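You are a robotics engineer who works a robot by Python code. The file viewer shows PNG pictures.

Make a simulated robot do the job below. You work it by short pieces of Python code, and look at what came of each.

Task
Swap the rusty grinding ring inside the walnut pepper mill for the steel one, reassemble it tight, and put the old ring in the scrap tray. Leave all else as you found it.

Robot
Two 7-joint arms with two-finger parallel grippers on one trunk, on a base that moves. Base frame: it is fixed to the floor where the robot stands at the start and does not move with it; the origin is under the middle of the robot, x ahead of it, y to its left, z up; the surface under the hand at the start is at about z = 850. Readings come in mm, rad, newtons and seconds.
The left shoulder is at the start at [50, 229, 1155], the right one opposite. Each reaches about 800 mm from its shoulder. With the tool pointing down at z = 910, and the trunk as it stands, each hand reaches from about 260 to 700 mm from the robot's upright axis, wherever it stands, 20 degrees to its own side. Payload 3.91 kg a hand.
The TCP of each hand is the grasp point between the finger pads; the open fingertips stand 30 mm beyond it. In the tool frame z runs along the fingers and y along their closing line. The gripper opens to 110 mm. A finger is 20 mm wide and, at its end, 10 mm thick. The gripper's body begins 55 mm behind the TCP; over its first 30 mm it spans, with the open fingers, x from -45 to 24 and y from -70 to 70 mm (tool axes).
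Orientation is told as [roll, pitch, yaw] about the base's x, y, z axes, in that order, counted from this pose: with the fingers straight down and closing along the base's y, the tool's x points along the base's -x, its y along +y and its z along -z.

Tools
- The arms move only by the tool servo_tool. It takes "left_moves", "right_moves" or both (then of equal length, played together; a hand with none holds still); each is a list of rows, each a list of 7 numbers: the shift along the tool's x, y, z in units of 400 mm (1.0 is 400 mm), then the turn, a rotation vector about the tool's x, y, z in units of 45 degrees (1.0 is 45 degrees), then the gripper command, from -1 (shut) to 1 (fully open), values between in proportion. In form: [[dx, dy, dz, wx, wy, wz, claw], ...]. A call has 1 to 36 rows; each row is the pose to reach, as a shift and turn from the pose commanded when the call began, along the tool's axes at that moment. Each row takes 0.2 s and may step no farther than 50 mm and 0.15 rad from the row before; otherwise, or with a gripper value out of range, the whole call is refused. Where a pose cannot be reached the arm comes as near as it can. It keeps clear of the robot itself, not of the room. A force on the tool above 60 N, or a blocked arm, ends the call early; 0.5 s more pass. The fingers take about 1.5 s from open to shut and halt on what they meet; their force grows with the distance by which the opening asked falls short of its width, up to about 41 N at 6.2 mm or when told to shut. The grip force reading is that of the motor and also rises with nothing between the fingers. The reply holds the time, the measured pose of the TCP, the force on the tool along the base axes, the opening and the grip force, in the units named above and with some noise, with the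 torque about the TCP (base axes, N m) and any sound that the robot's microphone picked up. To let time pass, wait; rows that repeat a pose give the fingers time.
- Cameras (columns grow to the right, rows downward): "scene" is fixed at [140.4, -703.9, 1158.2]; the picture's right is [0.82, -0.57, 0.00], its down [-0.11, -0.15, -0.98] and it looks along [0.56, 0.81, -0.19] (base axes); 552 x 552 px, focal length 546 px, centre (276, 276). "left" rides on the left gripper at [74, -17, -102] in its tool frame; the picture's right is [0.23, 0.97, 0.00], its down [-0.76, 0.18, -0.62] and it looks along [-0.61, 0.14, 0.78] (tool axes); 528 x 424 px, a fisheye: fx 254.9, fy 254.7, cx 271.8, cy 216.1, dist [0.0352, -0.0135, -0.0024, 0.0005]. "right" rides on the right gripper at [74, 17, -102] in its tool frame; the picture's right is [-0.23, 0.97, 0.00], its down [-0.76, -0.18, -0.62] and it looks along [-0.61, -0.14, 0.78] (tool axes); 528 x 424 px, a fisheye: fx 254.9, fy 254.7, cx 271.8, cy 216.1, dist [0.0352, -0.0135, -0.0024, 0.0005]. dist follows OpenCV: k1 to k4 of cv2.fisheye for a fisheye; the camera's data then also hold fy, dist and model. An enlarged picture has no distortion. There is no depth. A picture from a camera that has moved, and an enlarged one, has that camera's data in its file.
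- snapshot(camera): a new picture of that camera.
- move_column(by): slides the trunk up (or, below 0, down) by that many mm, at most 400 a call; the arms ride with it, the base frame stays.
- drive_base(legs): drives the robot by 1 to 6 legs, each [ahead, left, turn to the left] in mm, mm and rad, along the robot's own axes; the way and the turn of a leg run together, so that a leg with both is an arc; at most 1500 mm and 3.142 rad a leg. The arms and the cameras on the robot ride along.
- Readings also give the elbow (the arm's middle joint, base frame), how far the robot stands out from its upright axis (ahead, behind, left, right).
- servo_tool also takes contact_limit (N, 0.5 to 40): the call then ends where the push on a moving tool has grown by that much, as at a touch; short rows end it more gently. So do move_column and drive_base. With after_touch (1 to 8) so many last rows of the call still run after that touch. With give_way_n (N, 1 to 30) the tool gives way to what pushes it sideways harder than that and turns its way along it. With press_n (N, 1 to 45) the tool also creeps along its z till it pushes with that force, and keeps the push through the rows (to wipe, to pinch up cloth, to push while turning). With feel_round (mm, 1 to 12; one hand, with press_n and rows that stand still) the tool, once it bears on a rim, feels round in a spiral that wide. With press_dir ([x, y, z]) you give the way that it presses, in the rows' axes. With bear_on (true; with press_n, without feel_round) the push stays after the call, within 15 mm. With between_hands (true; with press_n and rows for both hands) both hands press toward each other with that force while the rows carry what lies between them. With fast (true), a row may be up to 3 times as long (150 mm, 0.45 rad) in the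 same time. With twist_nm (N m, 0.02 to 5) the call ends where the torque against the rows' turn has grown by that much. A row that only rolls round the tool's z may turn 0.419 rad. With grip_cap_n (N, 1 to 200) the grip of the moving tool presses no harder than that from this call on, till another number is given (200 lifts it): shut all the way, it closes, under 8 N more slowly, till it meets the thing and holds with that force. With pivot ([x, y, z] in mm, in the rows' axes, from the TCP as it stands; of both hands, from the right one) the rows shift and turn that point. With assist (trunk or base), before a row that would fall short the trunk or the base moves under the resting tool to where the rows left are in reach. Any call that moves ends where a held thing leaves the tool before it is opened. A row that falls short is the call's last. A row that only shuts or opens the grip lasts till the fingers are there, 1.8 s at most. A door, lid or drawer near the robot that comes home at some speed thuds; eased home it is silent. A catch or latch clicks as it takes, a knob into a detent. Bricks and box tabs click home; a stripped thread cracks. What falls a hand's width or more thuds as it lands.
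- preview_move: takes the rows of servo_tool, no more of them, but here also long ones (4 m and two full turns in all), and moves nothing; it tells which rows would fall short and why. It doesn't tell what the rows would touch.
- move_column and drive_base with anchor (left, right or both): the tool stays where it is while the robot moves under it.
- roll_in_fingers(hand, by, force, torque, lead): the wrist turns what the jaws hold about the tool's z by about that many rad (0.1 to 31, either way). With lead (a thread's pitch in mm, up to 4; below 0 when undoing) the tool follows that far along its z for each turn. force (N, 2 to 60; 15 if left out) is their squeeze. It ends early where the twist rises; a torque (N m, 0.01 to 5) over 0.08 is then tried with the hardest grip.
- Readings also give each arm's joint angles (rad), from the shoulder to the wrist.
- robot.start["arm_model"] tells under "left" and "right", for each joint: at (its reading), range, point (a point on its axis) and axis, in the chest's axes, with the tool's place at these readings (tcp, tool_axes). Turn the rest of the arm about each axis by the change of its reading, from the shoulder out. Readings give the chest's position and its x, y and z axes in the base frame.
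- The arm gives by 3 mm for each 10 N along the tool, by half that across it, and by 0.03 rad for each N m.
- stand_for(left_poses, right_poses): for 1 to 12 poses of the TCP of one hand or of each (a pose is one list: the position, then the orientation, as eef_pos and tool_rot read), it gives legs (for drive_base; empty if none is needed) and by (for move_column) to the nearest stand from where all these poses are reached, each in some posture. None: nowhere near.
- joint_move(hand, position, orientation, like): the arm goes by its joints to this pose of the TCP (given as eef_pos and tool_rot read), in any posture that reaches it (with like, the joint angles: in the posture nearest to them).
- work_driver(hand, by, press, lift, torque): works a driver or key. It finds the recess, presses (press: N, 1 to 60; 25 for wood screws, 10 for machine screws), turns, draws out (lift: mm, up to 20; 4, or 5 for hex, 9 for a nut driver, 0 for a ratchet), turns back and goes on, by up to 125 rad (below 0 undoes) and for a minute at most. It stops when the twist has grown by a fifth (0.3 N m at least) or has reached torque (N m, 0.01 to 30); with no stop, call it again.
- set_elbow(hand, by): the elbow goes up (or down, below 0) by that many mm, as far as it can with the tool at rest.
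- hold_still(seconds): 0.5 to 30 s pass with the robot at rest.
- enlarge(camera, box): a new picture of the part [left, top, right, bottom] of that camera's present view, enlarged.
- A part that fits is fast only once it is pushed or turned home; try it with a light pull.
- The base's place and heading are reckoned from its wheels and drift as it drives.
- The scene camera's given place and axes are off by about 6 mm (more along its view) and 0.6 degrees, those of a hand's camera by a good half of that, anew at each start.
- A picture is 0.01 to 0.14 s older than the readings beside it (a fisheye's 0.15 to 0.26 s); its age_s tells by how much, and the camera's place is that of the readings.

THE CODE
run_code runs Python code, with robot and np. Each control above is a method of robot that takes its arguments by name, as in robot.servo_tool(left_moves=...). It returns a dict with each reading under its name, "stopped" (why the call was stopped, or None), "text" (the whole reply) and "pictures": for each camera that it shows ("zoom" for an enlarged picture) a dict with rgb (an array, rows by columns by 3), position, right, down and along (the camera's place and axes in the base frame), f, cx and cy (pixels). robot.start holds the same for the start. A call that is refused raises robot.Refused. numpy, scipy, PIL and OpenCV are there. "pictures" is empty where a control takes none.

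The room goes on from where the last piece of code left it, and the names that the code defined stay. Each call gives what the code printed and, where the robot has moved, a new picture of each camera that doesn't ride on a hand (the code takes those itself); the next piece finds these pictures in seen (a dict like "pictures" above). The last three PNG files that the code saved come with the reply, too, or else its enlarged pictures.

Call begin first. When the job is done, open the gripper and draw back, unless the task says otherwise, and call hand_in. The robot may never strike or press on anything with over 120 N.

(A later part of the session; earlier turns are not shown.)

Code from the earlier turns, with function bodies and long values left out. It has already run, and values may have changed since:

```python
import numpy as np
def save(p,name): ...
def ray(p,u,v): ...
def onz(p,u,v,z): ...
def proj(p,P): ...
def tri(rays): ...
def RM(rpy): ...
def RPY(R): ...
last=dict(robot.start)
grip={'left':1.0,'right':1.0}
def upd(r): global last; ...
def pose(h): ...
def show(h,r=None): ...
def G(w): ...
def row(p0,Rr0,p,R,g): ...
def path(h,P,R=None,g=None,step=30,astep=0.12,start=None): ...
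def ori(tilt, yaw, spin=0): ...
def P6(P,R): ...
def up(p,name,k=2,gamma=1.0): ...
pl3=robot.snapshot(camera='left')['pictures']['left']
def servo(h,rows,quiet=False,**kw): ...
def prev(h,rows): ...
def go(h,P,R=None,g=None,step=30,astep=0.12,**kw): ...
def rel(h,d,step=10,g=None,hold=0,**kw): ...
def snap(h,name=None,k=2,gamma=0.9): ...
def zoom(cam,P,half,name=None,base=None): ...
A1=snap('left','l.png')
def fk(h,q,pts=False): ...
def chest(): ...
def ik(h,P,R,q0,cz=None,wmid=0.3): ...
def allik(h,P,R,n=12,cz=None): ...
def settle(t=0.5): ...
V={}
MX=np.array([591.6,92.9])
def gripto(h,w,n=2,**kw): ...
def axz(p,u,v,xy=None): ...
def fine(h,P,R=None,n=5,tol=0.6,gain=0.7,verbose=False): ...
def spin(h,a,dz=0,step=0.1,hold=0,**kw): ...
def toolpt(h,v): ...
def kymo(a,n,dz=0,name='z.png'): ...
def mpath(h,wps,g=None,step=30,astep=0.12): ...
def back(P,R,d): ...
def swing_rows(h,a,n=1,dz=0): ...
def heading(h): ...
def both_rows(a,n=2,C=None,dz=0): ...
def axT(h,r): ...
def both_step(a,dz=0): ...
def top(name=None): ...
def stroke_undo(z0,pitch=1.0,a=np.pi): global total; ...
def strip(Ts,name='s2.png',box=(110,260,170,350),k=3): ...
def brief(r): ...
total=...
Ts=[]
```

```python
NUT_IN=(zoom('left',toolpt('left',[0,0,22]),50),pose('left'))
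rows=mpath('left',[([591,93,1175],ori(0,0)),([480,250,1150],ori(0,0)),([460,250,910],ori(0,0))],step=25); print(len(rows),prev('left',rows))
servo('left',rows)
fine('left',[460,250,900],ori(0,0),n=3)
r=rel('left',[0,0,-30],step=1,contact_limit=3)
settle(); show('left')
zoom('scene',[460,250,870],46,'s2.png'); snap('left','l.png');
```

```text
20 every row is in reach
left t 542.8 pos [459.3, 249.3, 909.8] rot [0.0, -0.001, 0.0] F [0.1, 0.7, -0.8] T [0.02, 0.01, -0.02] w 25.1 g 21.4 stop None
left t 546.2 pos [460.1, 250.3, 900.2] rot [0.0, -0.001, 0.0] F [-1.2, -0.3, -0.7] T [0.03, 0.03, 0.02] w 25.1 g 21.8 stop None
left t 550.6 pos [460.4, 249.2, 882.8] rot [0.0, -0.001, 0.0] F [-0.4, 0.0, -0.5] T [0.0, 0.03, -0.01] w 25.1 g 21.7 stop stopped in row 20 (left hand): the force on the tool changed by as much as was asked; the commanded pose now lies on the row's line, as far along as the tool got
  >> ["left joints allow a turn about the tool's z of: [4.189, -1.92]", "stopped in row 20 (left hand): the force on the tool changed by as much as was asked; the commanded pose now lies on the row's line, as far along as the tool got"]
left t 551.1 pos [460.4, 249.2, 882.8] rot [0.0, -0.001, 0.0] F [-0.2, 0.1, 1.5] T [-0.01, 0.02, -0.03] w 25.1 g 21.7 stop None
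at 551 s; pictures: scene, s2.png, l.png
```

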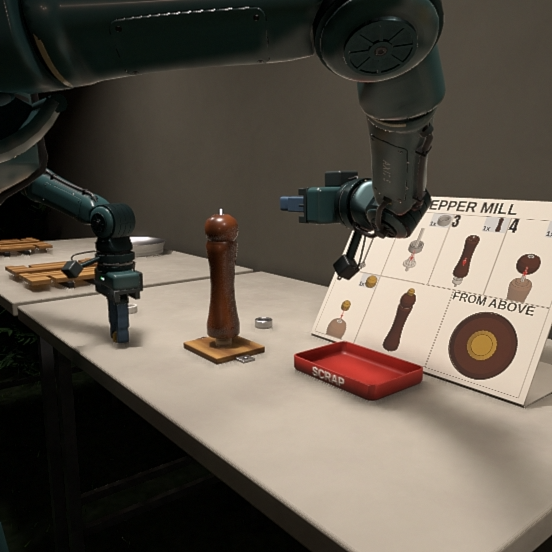

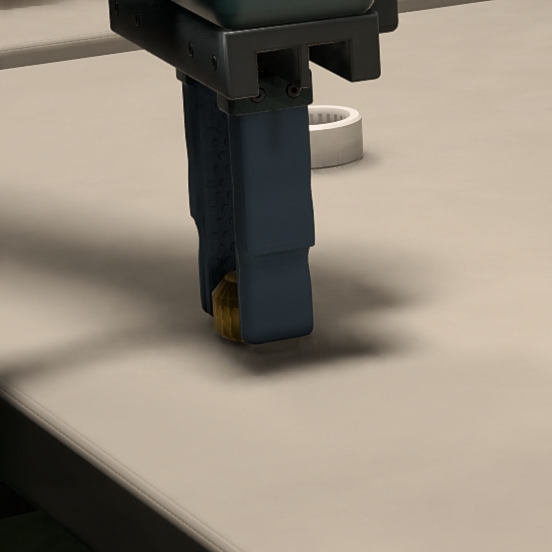

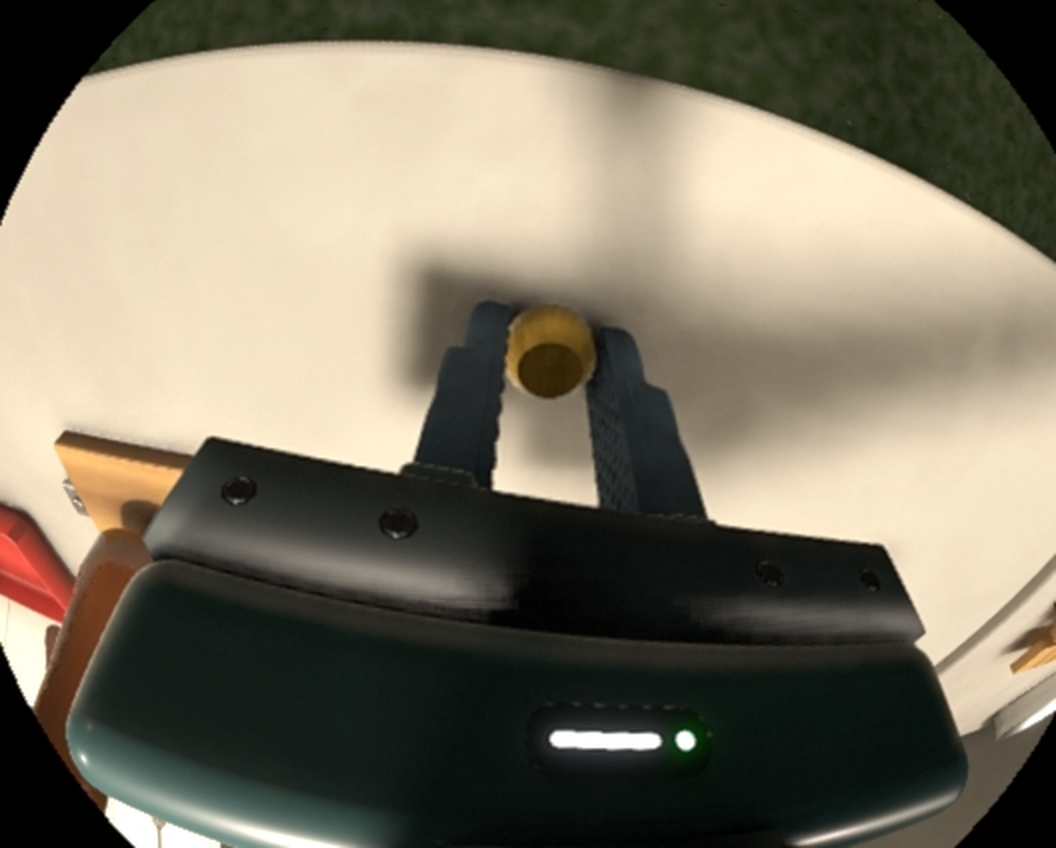

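```python
NUT_PARK=pose('left')
gripto('left',45)
rel('left',[0,0,40],step=10)
rows=mpath('left',[([480,250,1150],ori(0,0)),([*MX,1160],ori(0,0))],step=30,g=G(75)); print(len(rows),prev('left',rows))
servo('left',rows)
fine('left',[*MX,1135],ori(0,0),n=3)
HZ=zoom('left',[*MX,1087],30,'l.png'); zoom('scene',[460,250,870],46,'s2.png');
```

```text
left t 552.1 pos [460.3, 249.3, 882.8] rot [0.0, -0.001, 0.0] F [0.5, -0.5, -0.4] T [0.0, 0.04, 0.01] w 45.4 g 0.1 stop None
left t 553.4 pos [460.0, 250.1, 923.9] rot [0.0, -0.001, 0.0] F [0.0, -0.9, -1.2] T [0.0, 0.0, 0.03] w 45.4 g 0.0 stop None
15 every row is in reach
left t 556.9 pos [592.8, 90.9, 1159.7] rot [0.002, 0.001, 0.0] F [0.2, 0.3, 1.0] T [0.0, 0.0, -0.01] w 75.0 g 0.0 stop None
left t 560.9 pos [592.5, 93.2, 1135.6] rot [0.0, -0.001, 0.0] F [-1.1, -0.5, 0.1] T [0.0, -0.02, 0.05] w 75.0 g 0.0 stop None
at 561 s; pictures: scene, l.png, s2.png
```

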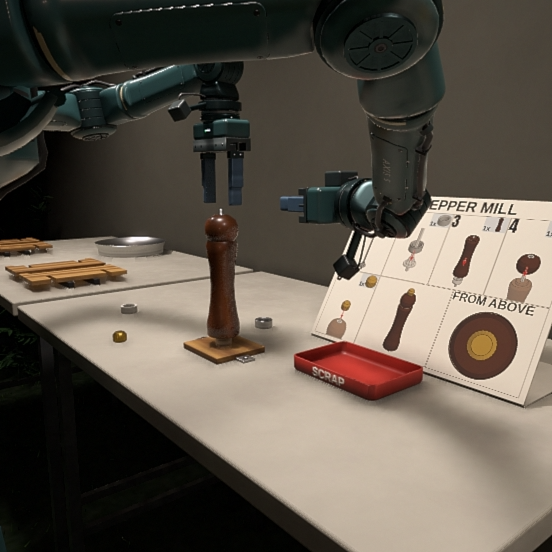

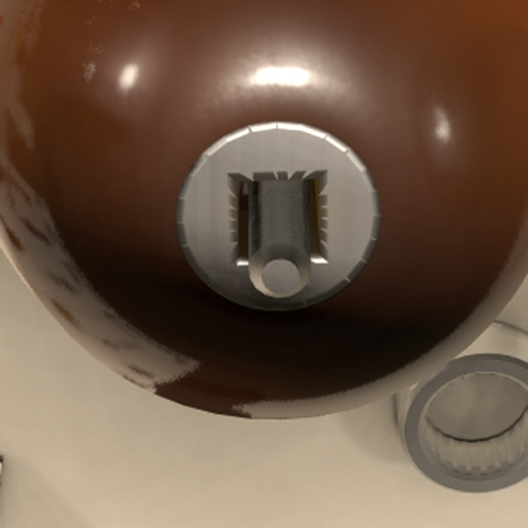

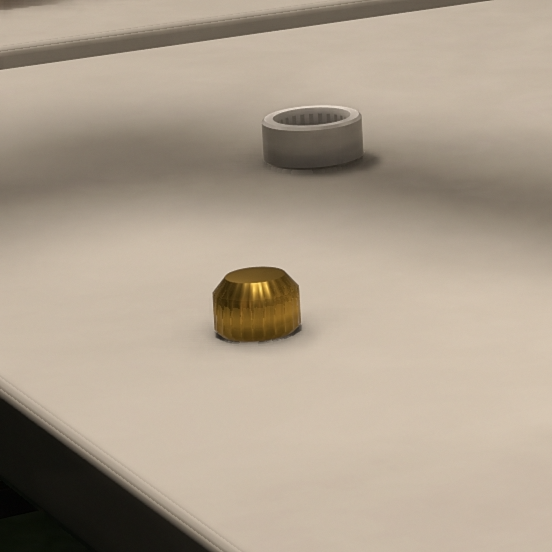

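```python
go('left',[*MX,1081],ori(0,0),step=5,contact_limit=4)
fine('left',[591.4,93.1,1081],ori(0,0),n=4)
gripto('left',0,grip_cap_n=25); settle(1.0); show('left'); HEAD_ON=pose('left'); print(last['left_mean force'])
HEAD_ON_Z=zoom('left',[*MX,1087],60,'l.png')
Ts=[top()]
for d in (2,3):
    rel('left',[0,0,d],step=1,hold=3); Ts.append(top()); print(last['left_mean force'])
strip(Ts,box=(130,450,130,400),k=2)
```

```text
left t 563.5 pos [591.0, 91.7, 1079.9] rot [0.0, -0.001, 0.0] F [-0.4, 0.6, -0.9] T [-0.02, 0.02, 0.03] w 75.0 g 0.0 stop None
left t 566.9 pos [590.9, 93.1, 1081.3] rot [-0.001, 0.004, 0.002] F [0.6, -0.8, -0.3] T [0.02, 0.01, -0.02] w 75.0 g 0.1 stop None
left t 568.3 pos [591.0, 92.8, 1081.2] rot [-0.001, -0.003, 0.0] F [-0.5, 0.7, 1.9] T [0.01, 0.06, 0.04] w 55.0 g 24.0 stop None
left t 569.3 pos [591.0, 92.9, 1081.1] rot [-0.001, -0.004, 0.0] F [-0.7, -0.5, 2.7] T [0.03, 0.07, -0.04] w 54.6 g 23.9 stop None
[-0.06, -0.1, 2.5]
left t 570.4 pos [592.1, 94.0, 1082.7] rot [0.0, -0.005, -0.001] F [0.0, -0.2, -0.1] T [-0.03, -0.01, 0.0] w 54.6 g 24.3 stop None
[0.25, -0.32, -0.55]
left t 571.7 pos [591.2, 92.6, 1085.7] rot [0.0, -0.005, -0.001] F [1.1, 0.0, -1.1] T [0.01, -0.04, -0.01] w 54.6 g 23.7 stop None
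[-0.07, -0.05, -0.31]
at 572 s; pictures: scene, l.png, s2.png
```

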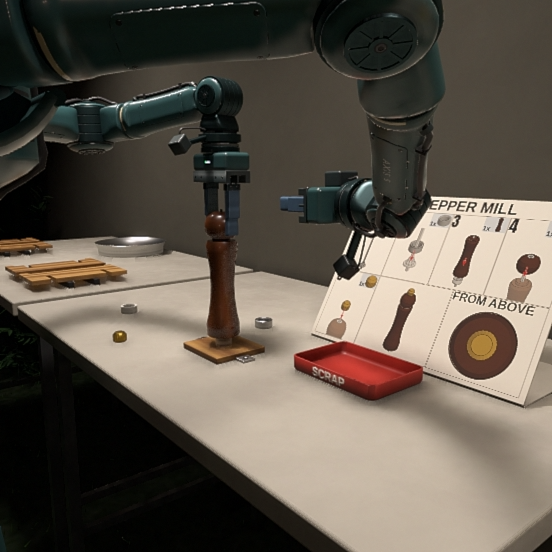

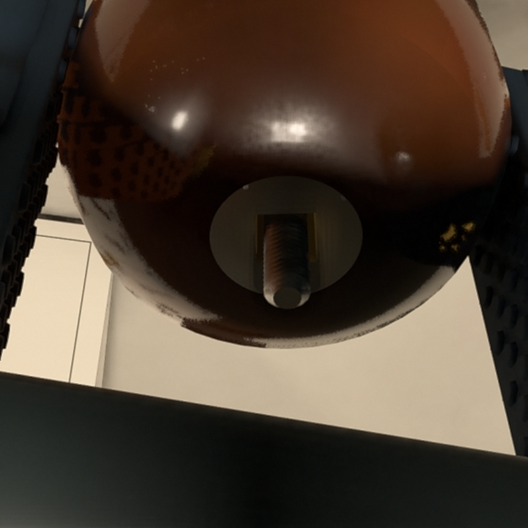

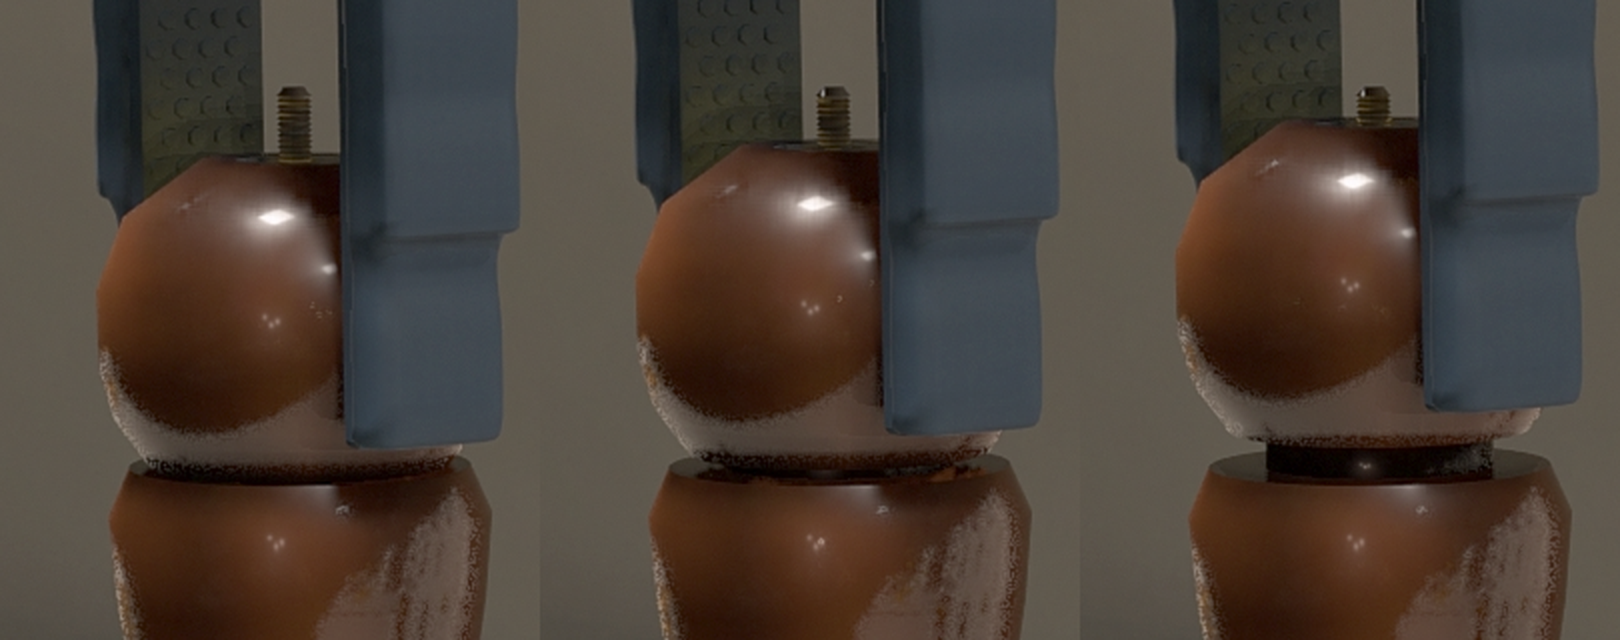

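```python
Ts=[]
for d in (20,22,25):
    rel('left',[0,0,d],step=2.5,hold=2,contact_limit=3); Ts.append(top()); print(last['left_mean force'])
strip(Ts,box=(0,450,130,400),k=2)
HEAD_UP=(zoom('left',toolpt('left',[0,0,-6]),50,'l.png'),pose('left'))
```

```text
left t 573.9 pos [591.6, 94.4, 1105.5] rot [0.0, -0.003, -0.001] F [-0.1, -0.3, -0.5] T [0.03, -0.02, 0.0] w 54.6 g 23.7 stop None
[-0.79, 0.42, -0.34]
left t 576.3 pos [592.3, 94.2, 1128.0] rot [0.0, -0.003, -0.001] F [-0.4, 0.7, -0.9] T [0.0, -0.03, -0.03] w 54.6 g 23.7 stop None
[-0.39, -0.3, -0.48]
left t 578.9 pos [591.3, 94.6, 1152.0] rot [0.0, -0.003, -0.001] F [-0.4, 0.2, -0.3] T [0.01, -0.02, -0.02] w 54.6 g 23.5 stop None
[-0.29, 0.41, -1.05]
at 579 s; pictures: scene, s2.png, l.png
```

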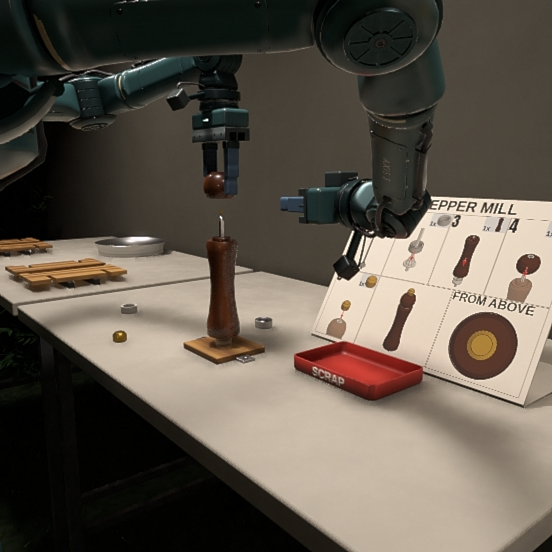

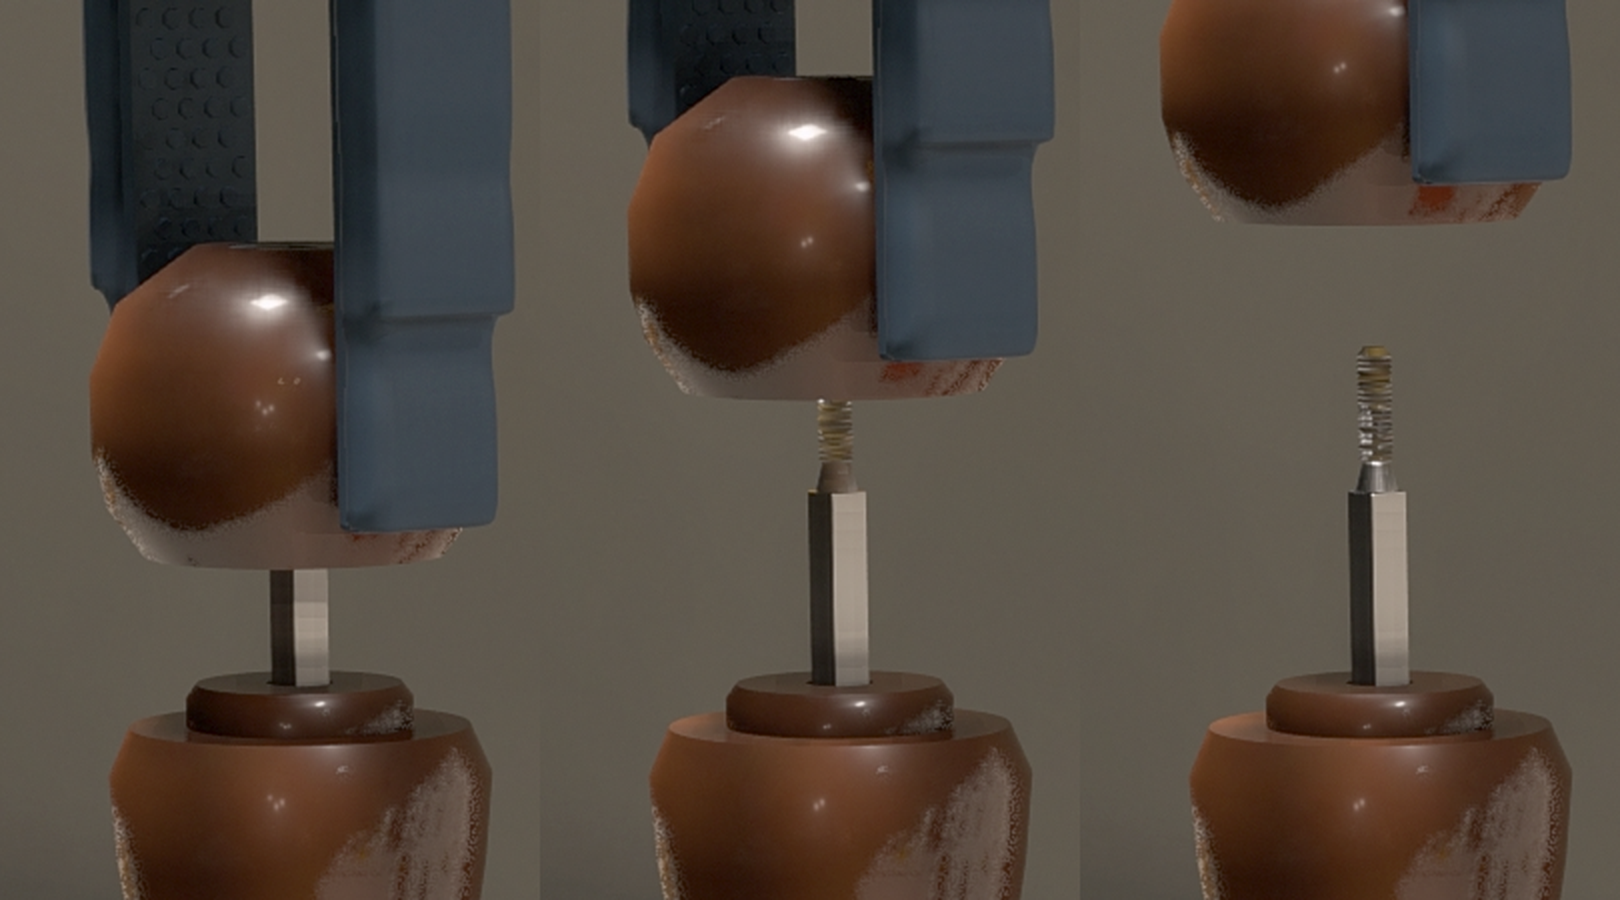

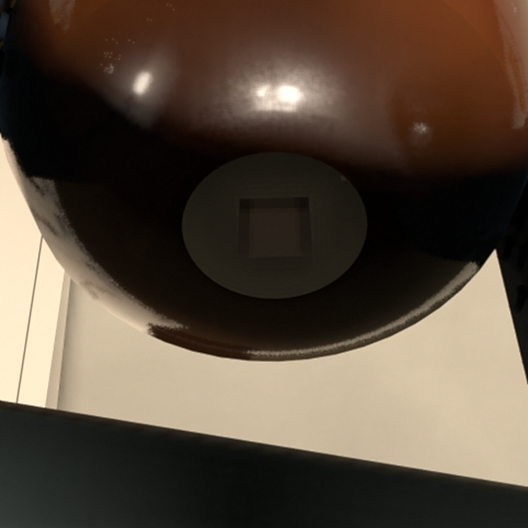

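```python
rows=mpath('left',[([560,200,1160],ori(0,0)),([480,335,1120],ori(0,0)),([460,345,915],ori(0,0))],step=25); print(len(rows),prev('left',rows))
servo('left',rows)
fine('left',[460,345,897],ori(0,0),n=3)
r=rel('left',[0,0,-18],step=1,contact_limit=3)
settle(); show('left'); HEAD_PARK=pose('left')
zoom('scene',[460,345,870],46,'s2.png'); HEAD_PARK_Z=zoom('left',toolpt('left',[0,0,-6]),50,'l.png')
```

```text
21 every row is in reach
left t 584.2 pos [460.7, 342.7, 918.4] rot [0.002, 0.001, -0.001] F [0.1, 0.1, 0.4] T [-0.02, 0.0, 0.01] w 54.6 g 23.1 stop None
left t 588.2 pos [461.0, 346.5, 896.7] rot [0.002, 0.001, -0.001] F [-0.5, -0.5, -0.9] T [0.03, -0.02, -0.01] w 54.6 g 23.8 stop None
left t 591.5 pos [461.7, 344.3, 886.1] rot [0.002, 0.001, -0.001] F [-0.4, -0.4, -0.7] T [-0.02, -0.04, 0.0] w 54.6 g 24.1 stop stopped in row 14 (left hand): the force on the tool changed by as much as was asked; the commanded pose now lies on the row's line, as far along as the tool got
  >> ["left joints allow a turn about the tool's z of: [3.84, -2.269]", "stopped in row 14 (left hand): the force on the tool changed by as much as was asked; the commanded pose now lies on the row's line, as far along as the tool got"]
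left t 592.0 pos [461.8, 344.4, 886.1] rot [0.002, 0.001, -0.001] F [-0.6, -0.9, -0.1] T [-0.03, 0.01, -0.03] w 54.6 g 23.7 stop None
at 592 s; pictures: scene, s2.png, l.png
```

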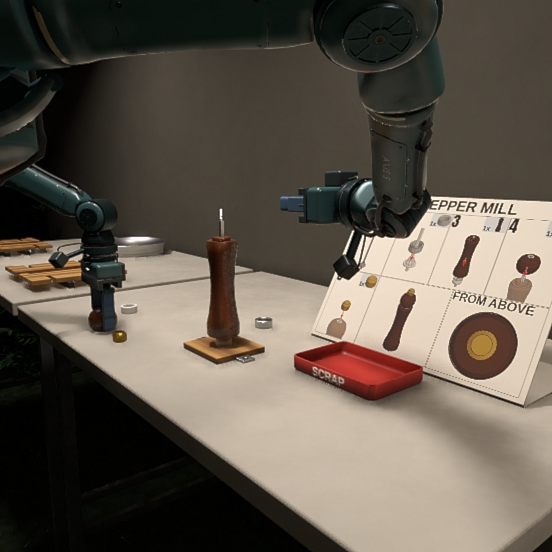

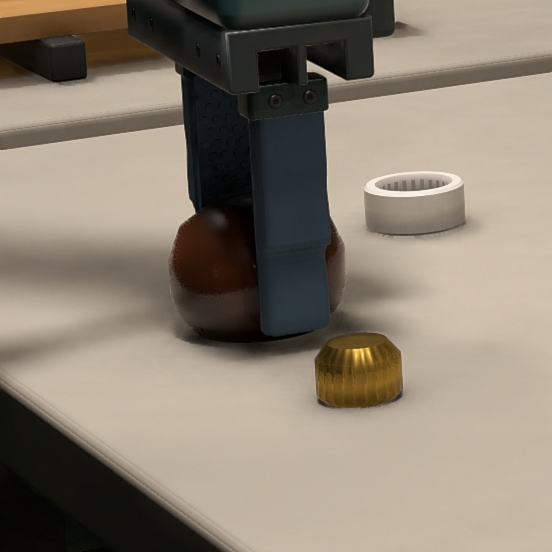

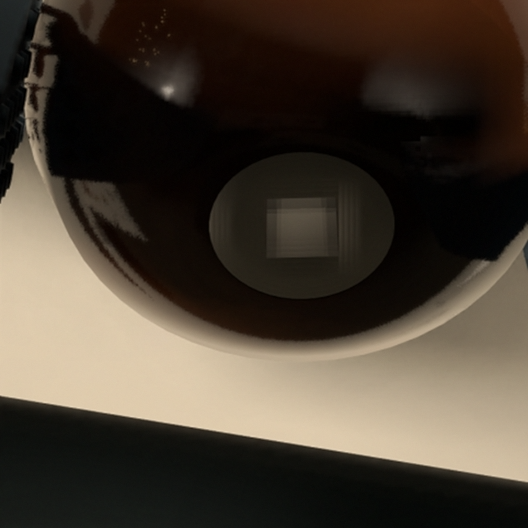

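```python
print(HEAD_UP[0]['cx'],HEAD_PARK_Z['cx'],HEAD_UP[0]['cy'],HEAD_PARK_Z['cy'])
gripto('left',75); settle()
HEAD_REL=(zoom('left',toolpt('left',[0,0,-6]),50),pose('left'))
rel('left',[0,0,70],step=10)
go('left',[500,330,1050],ori(0,0))
Rb=ori(88,85)
B=np.array([*MX,975])
rows=mpath('right',[(back(B,Rb,100)+[0,0,100],Rb),(back(B,Rb,100),Rb),(B,Rb),(B+[0,0,250],Rb)],g=G(75),step=45); print(len(rows),prev('right',rows))
print(last['right_joint angles'],last['right_elbow'])
q=np.array(last['right_joint angles'])
for P in (back(B,Rb,100),B,B+[0,0,125],B+[0,0,250]):
    s=ik('right',P,Rb,q,wmid=0.01); q=s[0]; print(s)
```

```text
252.0 278.9 270.0 269.7
left t 593.8 pos [460.8, 346.5, 885.1] rot [-0.006, 0.005, 0.002] F [0.3, -0.1, 0.5] T [0.01, 0.01, -0.01] w 74.7 g 0.1 stop None
left t 596.1 pos [459.7, 346.5, 955.2] rot [-0.006, 0.003, 0.002] F [0.1, 0.3, -0.4] T [0.0, 0.0, 0.02] w 74.7 g 0.1 stop None
left t 597.3 pos [500.4, 331.6, 1050.5] rot [0.001, -0.001, 0.003] F [0.1, -0.8, -0.9] T [-0.01, -0.03, 0.05] w 74.7 g 0.0 stop None
15 every row is in reach
[1.676, 0.679, -2.243, 1.482, -2.477, -0.901, -2.332] [434.4, -409.4, 1283.7]
(array([ 1.23,  0.59, -2.04,  1.47, -2.53, -0.75, -2.62]), np.float64(0.0), np.float64(0.34), array([ 431.44, -387.03, 1173.81]))
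(array([ 1.17,  0.35, -1.95,  1.33, -2.48, -0.62, -2.63]), np.float64(0.0), np.float64(0.37), array([ 453.8 , -315.85, 1147.29]))
(array([ 1.42,  0.47, -1.89,  1.64, -2.41, -0.42, -2.53]), np.float64(0.0), np.float64(0.45), array([ 463.23, -351.23, 1220.01]))
(array([ 1.74,  0.51, -1.9 ,  1.77, -2.31, -0.34, -2.35]), np.float64(0.0), np.float64(0.55), array([ 459.77, -362.47, 1310.45]))
at 597 s; pictures: scene, 739_zoom.png
```

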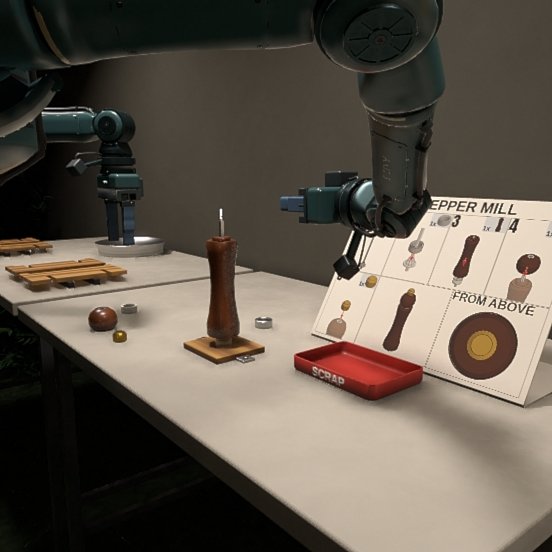

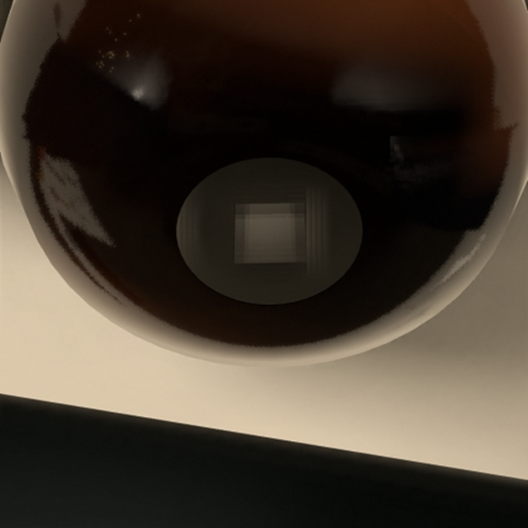

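```python
B=np.array([591.4,93.1,975])
rows=mpath('right',[(back(B,Rb,100)+[0,0,100],Rb),(back(B,Rb,100),Rb)],g=G(80),step=20)
servo('right',rows,contact_limit=8)
print(last['right_joint angles'],last['right_elbow'])
go('right',B,Rb,step=8,contact_limit=4)
fine('right',B,Rb,n=4)
zoom('scene',[*MX,950],80,'s2.png'); snap('right','r.png'); zoom('left',B,70,'l.png');
```

```text
right t 605.7 pos [583.0, -6.3, 977.4] rot [-0.106, -1.54, 1.593] F [-0.2, -0.8, 0.5] T [0.01, 0.02, -0.04] w 79.8 g 0.1 stop None
[1.297, 0.564, -2.14, 1.47, -2.407, -0.789, -2.695] [440.0, -376.4, 1185.7]
right t 610.2 pos [591.0, 94.0, 976.8] rot [0.033, -1.531, 1.439] F [0.4, 0.0, -0.4] T [-0.02, 0.0, -0.01] w 79.8 g 0.0 stop None
right t 614.9 pos [590.5, 92.9, 975.3] rot [0.135, -1.533, 1.345] F [0.4, 0.4, 0.5] T [0.0, 0.0, 0.0] w 79.8 g 0.0 stop None
at 615 s; pictures: scene, s2.png, r.png, l.png
```

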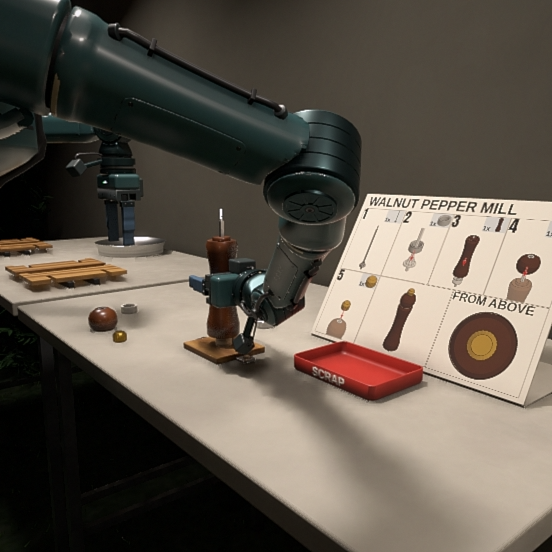

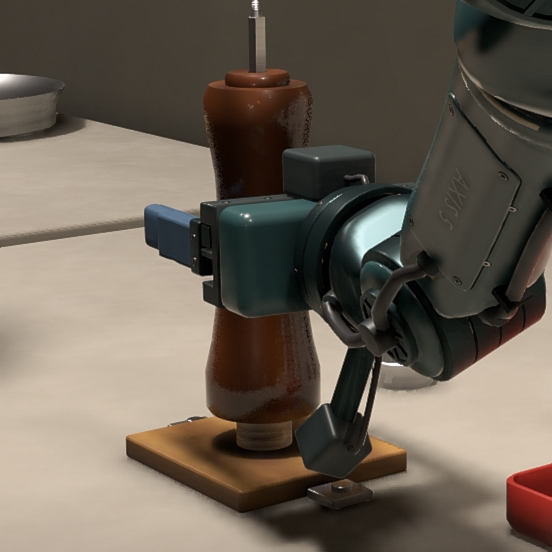

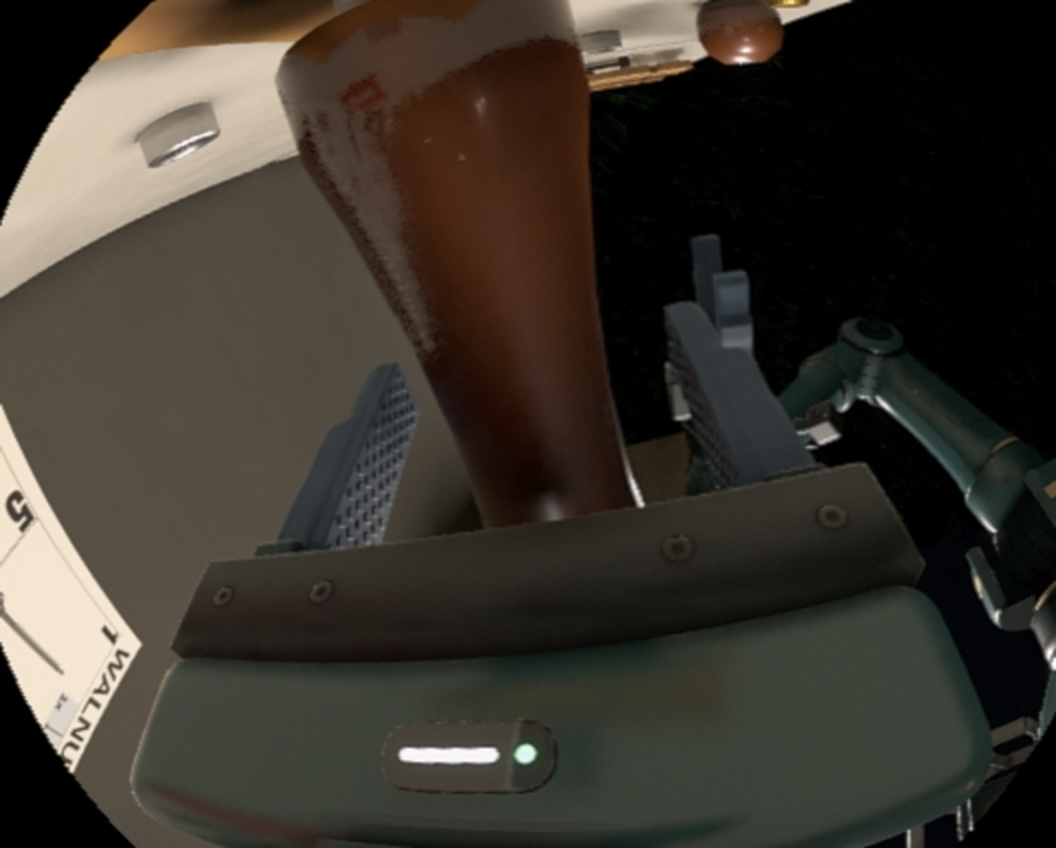

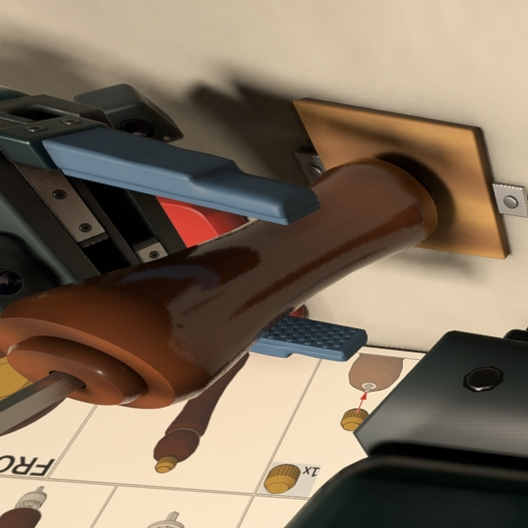

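```python
T0=top()
gripto('right',0,grip_cap_n=10); settle(); show('right')
gripto('right',0,grip_cap_n=200); settle(1.0); show('right'); BODY_ON=pose('right'); print(last['right_mean force'],BODY_ON[1][:,1])
Ts=[T0,top()]
for d in (3,5):
    rel('right',[0,0,d],step=1,hold=3); Ts.append(top()); print(last['right_mean force'])
strip(Ts,box=(130,450,160,380),k=2)
```

```text
right t 618.1 pos [590.4, 92.9, 975.4] rot [0.123, -1.532, 1.36] F [0.6, 1.1, -0.4] T [0.02, 0.01, -0.05] w 43.1 g 8.3 stop None
right t 618.6 pos [590.4, 92.9, 975.4] rot [0.127, -1.533, 1.352] F [-0.9, -0.1, 0.1] T [0.01, -0.03, 0.01] w 43.1 g 8.7 stop None
right t 619.1 pos [590.4, 92.9, 975.4] rot [0.115, -1.533, 1.363] F [0.4, 0.0, -0.3] T [0.0, 0.02, 0.01] w 42.7 g 39.0 stop None
right t 620.1 pos [590.4, 92.9, 975.4] rot [0.113, -1.532, 1.364] F [0.4, 0.1, 0.3] T [-0.01, -0.03, -0.01] w 42.7 g 38.4 stop None
[0.12, -0.18, 0.04] [-1.    0.09  0.  ]
right t 621.4 pos [590.0, 92.7, 977.6] rot [0.128, -1.533, 1.352] F [0.6, 0.2, -1.6] T [-0.01, -0.01, 0.0] w 42.7 g 38.5 stop None
[-0.14, 0.05, -1.46]
right t 623.1 pos [591.2, 94.3, 983.3] rot [0.116, -1.532, 1.366] F [-0.7, 0.2, -1.4] T [0.02, 0.01, 0.01] w 42.7 g 38.9 stop None
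[0.0, -0.02, -1.31]
at 623 s; pictures: scene, s2.png
```

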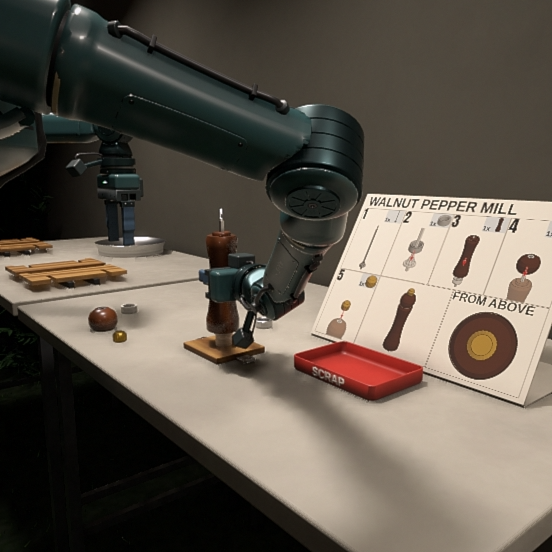

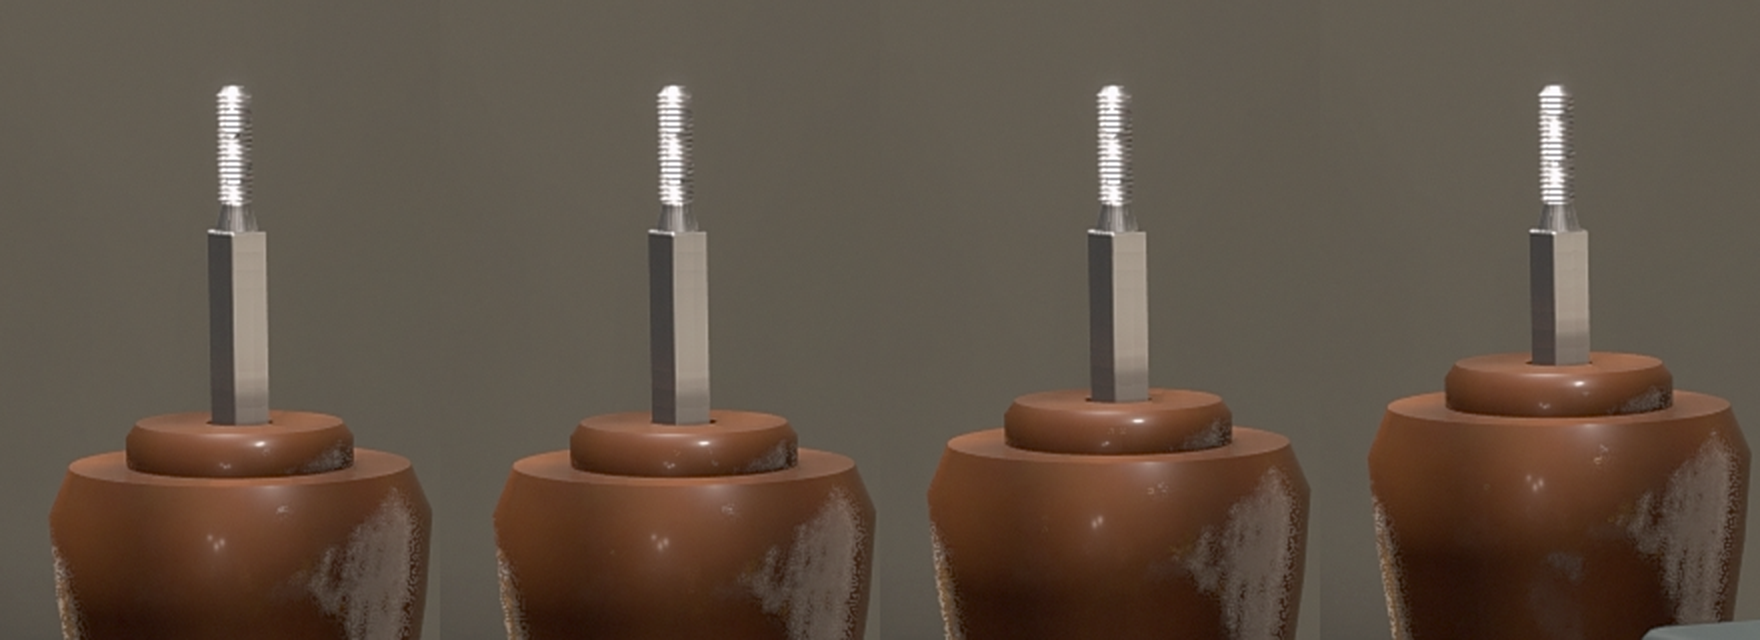

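```python
go('right',BODY_ON[0]+[0,0,50],BODY_ON[1],step=3,contact_limit=3); settle(); show('right'); print(last['right_mean force'])
zoom('scene',[*MX,895],46,'s2.png'); zoom('left',[*MX,895],40,'l.png');
```

```text
right t 626.5 pos [590.6, 90.7, 1026.1] rot [0.138, -1.533, 1.341] F [-0.2, -0.4, -1.2] T [0.0, 0.0, -0.03] w 42.7 g 39.4 stop None
right t 627.0 pos [590.8, 90.5, 1026.1] rot [0.127, -1.532, 1.355] F [-0.4, 0.3, -1.5] T [-0.01, -0.01, 0.02] w 42.7 g 39.6 stop None
[-0.01, -0.38, -1.59]
at 627 s; pictures: scene, s2.png, l.png
```

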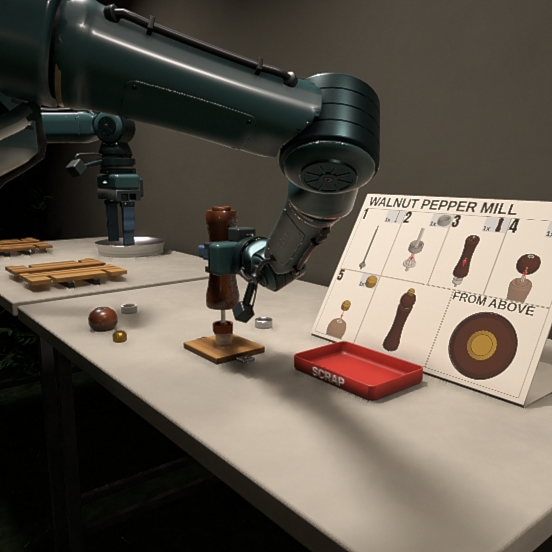

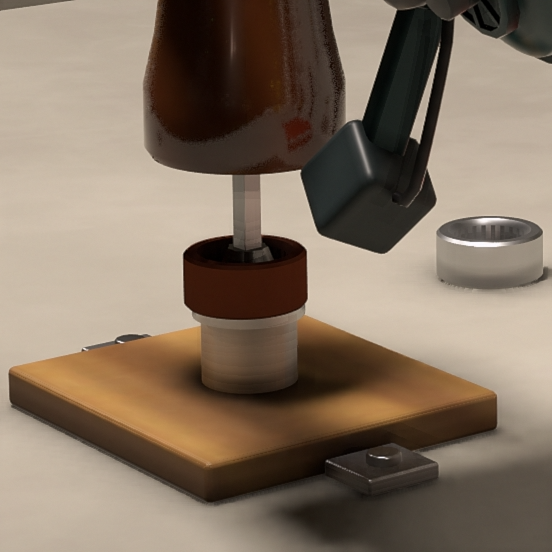

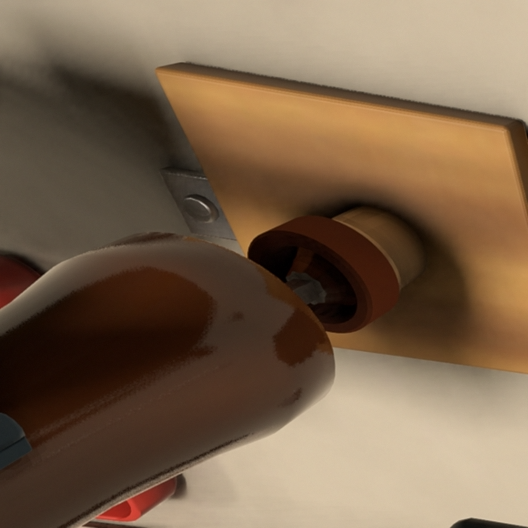

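```python
OLD_REF=robot.enlarge(camera='scene',box=[178,285,270,377])['pictures']['zoom']
for dz in (100,150,200,235):
    r=go('right',BODY_ON[0]+[0,0,dz],BODY_ON[1],step=4,contact_limit=3); settle(); print(last['right_eef_pos'],last['right_mean force'])
    if r.get('stopped'): break
BODY_UP=pose('right'); print(last['right_joint angles'])
BUP=top('s2.png'); snap('right','r.png');
```

```text
right t 630.0 pos [590.2, 91.7, 1074.7] rot [0.122, -1.533, 1.35] F [-0.3, -0.3, -1.7] T [0.0, 0.02, 0.0] w 42.7 g 38.5 stop None
[590.2, 91.9, 1074.8] [0.01, -0.25, -1.28]
right t 633.6 pos [589.8, 95.0, 1125.8] rot [0.131, -1.532, 1.349] F [-0.3, -0.2, -1.9] T [0.0, 0.0, -0.01] w 42.7 g 39.2 stop None
[589.8, 94.9, 1125.7] [-0.49, 0.21, -1.23]
right t 637.2 pos [589.9, 93.5, 1174.7] rot [0.072, -1.539, 1.4] F [-0.9, -1.0, -0.5] T [0.01, -0.02, 0.0] w 42.7 g 39.1 stop None
[589.9, 93.5, 1174.6] [-0.14, 0.0, -1.8]
right t 639.9 pos [589.9, 91.3, 1211.1] rot [0.156, -1.529, 1.324] F [-0.2, 0.6, -1.5] T [0.03, -0.01, -0.03] w 42.7 g 38.9 stop None
[589.9, 91.5, 1211.0] [-0.22, 0.01, -1.61]
[1.731, 0.499, -1.948, 1.777, -2.218, -0.367, -2.449]
at 640 s; pictures: scene, s2.png, r.png
```

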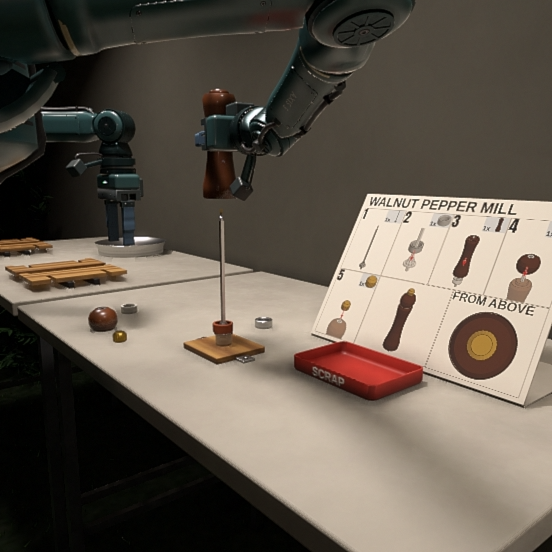

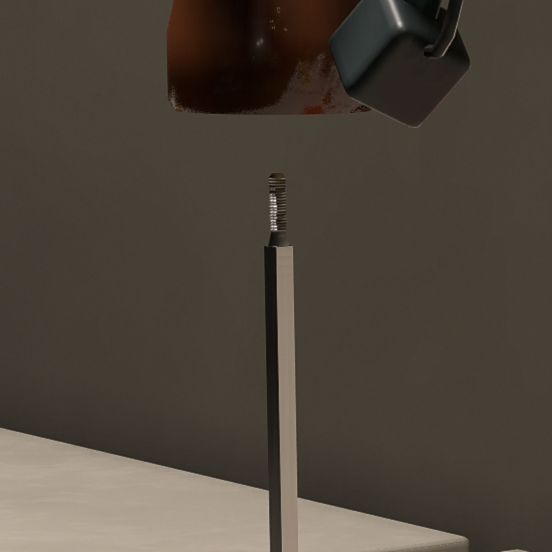

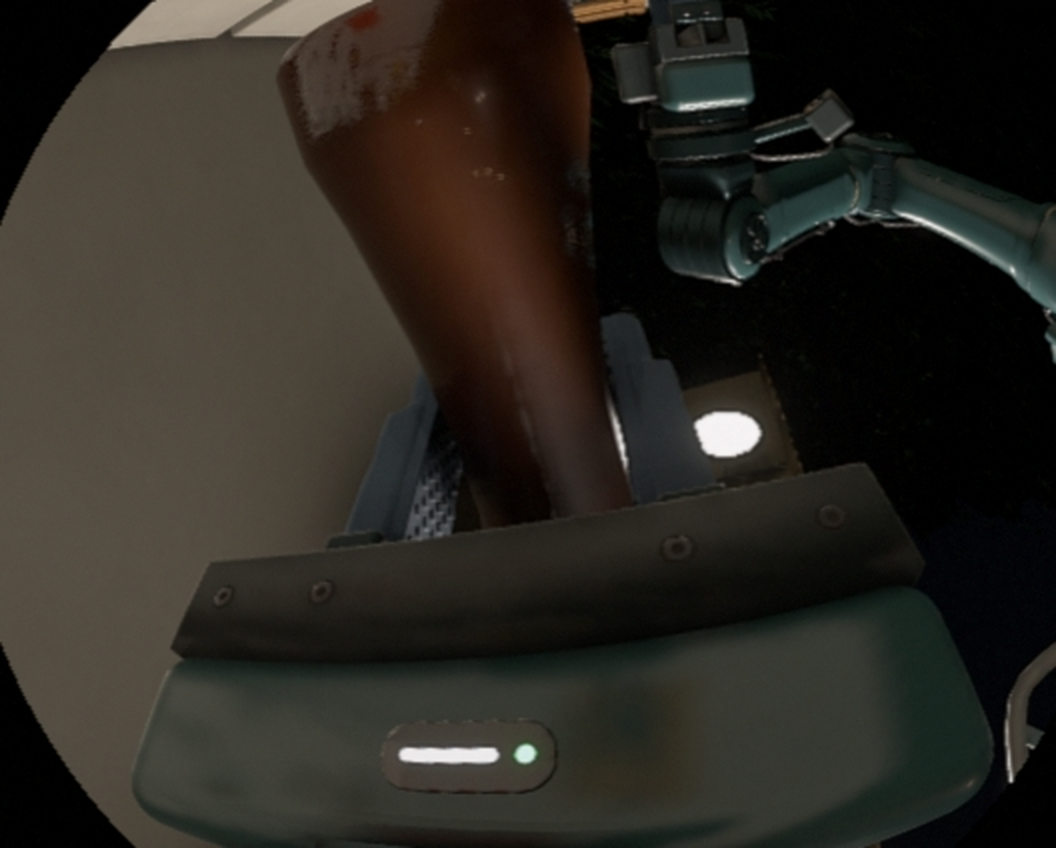

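```python
BODY_R=snap('right')
rows=mpath('right',[(BODY_UP[0]+[0,0,30],None),([600,-200,1270],ori(88,80))],step=20); print(len(rows),prev('right',rows))
servo('right',rows); print(last['right_joint angles'],last['right_elbow'])
# ring positions from earlier left-hand pictures
print('steel',onz(V[0][0],418,412,866),onz(A1,283.5,177.5,866), onz(pl3,224,193.5,866))
for nm,v in dict(ringtop=252,ringbot=300).items(): pass
def ringpose(C,tilt,yaw,d=20):
    R=ori(tilt,yaw); return back(C,R,d),R
q=np.array(last['left_joint angles'])
for nm,C,t,y in (('old',[*MX,894],45,-20),('oldup',[*MX,1130],45,-20),('tray',[690,-80,862],45,-45),('steel',[722,186,858],45,-20)):
    P,R=ringpose(C,t,y); print(nm,P,ik('left',P,R,q,wmid=0.05))
```

```text
17 every row is in reach
right t 644.2 pos [601.4, -200.5, 1271.8] rot [-0.069, -1.53, 1.47] F [0.1, 0.1, -1.6] T [-0.01, 0.0, -0.03] w 42.7 g 39.1 stop None
[2.302, 1.124, -2.484, 1.77, -2.733, -0.941, -1.888] [301.6, -502.2, 1353.5]
steel [724.82 175.66 866.  ] [719.4  172.87 866.  ] [719.06 177.3  866.  ]
old [578.31  97.74 908.14] (array([ 0.39,  0.63, -1.  ,  2.  ,  0.12, -1.07,  0.82]), np.float64(0.0), np.float64(0.52), array([ 291.14,  397.53, 1033.82]))
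oldup [ 578.31   97.74 1144.14] (array([ 1.53,  0.81, -1.5 ,  2.31,  0.85, -1.31,  1.23]), np.float64(0.0), np.float64(0.21), array([ 408.75,  440.88, 1263.54]))
tray [680.   -70.   876.14] (array([ 0.81,  0.17, -1.27,  1.23,  0.6 , -0.68,  0.32]), np.float64(0.0), np.float64(0.57), array([ 409.83,  263.64, 1062.95]))
steel [708.71 190.84 872.14] (array([ 0.55,  0.61, -0.87,  1.46,  0.52, -0.71,  0.39]), np.float64(0.0), np.float64(1.01), array([ 330.07,  393.41, 1052.9 ]))
at 644 s; pictures: scene
```

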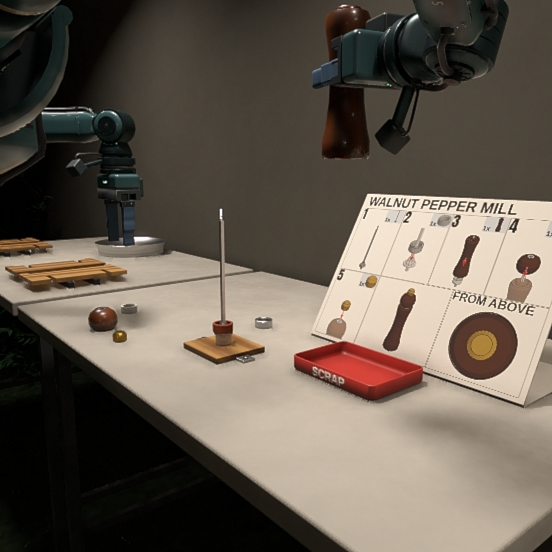

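```python
rows=mpath('left',[([600,300,1050],ori(0,0)),([690,230,1000],ori(0,0))],step=25,g=G(70)); print(len(rows),prev('left',rows))
servo('left',rows); settle(); show('left'); print(last['left_joint angles'],last['left_elbow'])
SZ1=zoom('left',[721,176,860],24,'l.png'); OZ1=zoom('left',[*MX,898],28,'l2.png')
z=robot.enlarge(camera='scene',box=[200,290,292,382])['pictures']['zoom']; up(z,'s2.png',2); SZS=z
```

```text
10 every row is in reach
left t 646.8 pos [688.5, 228.8, 998.0] rot [0.001, 0.001, 0.001] F [0.2, -0.2, 0.3] T [0.03, 0.01, -0.01] w 69.7 g 0.0 stop None
left t 647.3 pos [688.5, 228.7, 998.0] rot [0.001, -0.001, 0.003] F [-1.2, 0.1, 0.2] T [0.01, -0.01, -0.02] w 69.7 g 0.0 stop None
[1.307, 0.616, -1.393, 1.278, 1.356, -1.531, 0.646] [438.1, 391.5, 1206.6]
at 647 s; pictures: scene, l.png, l2.png, s2.png
```

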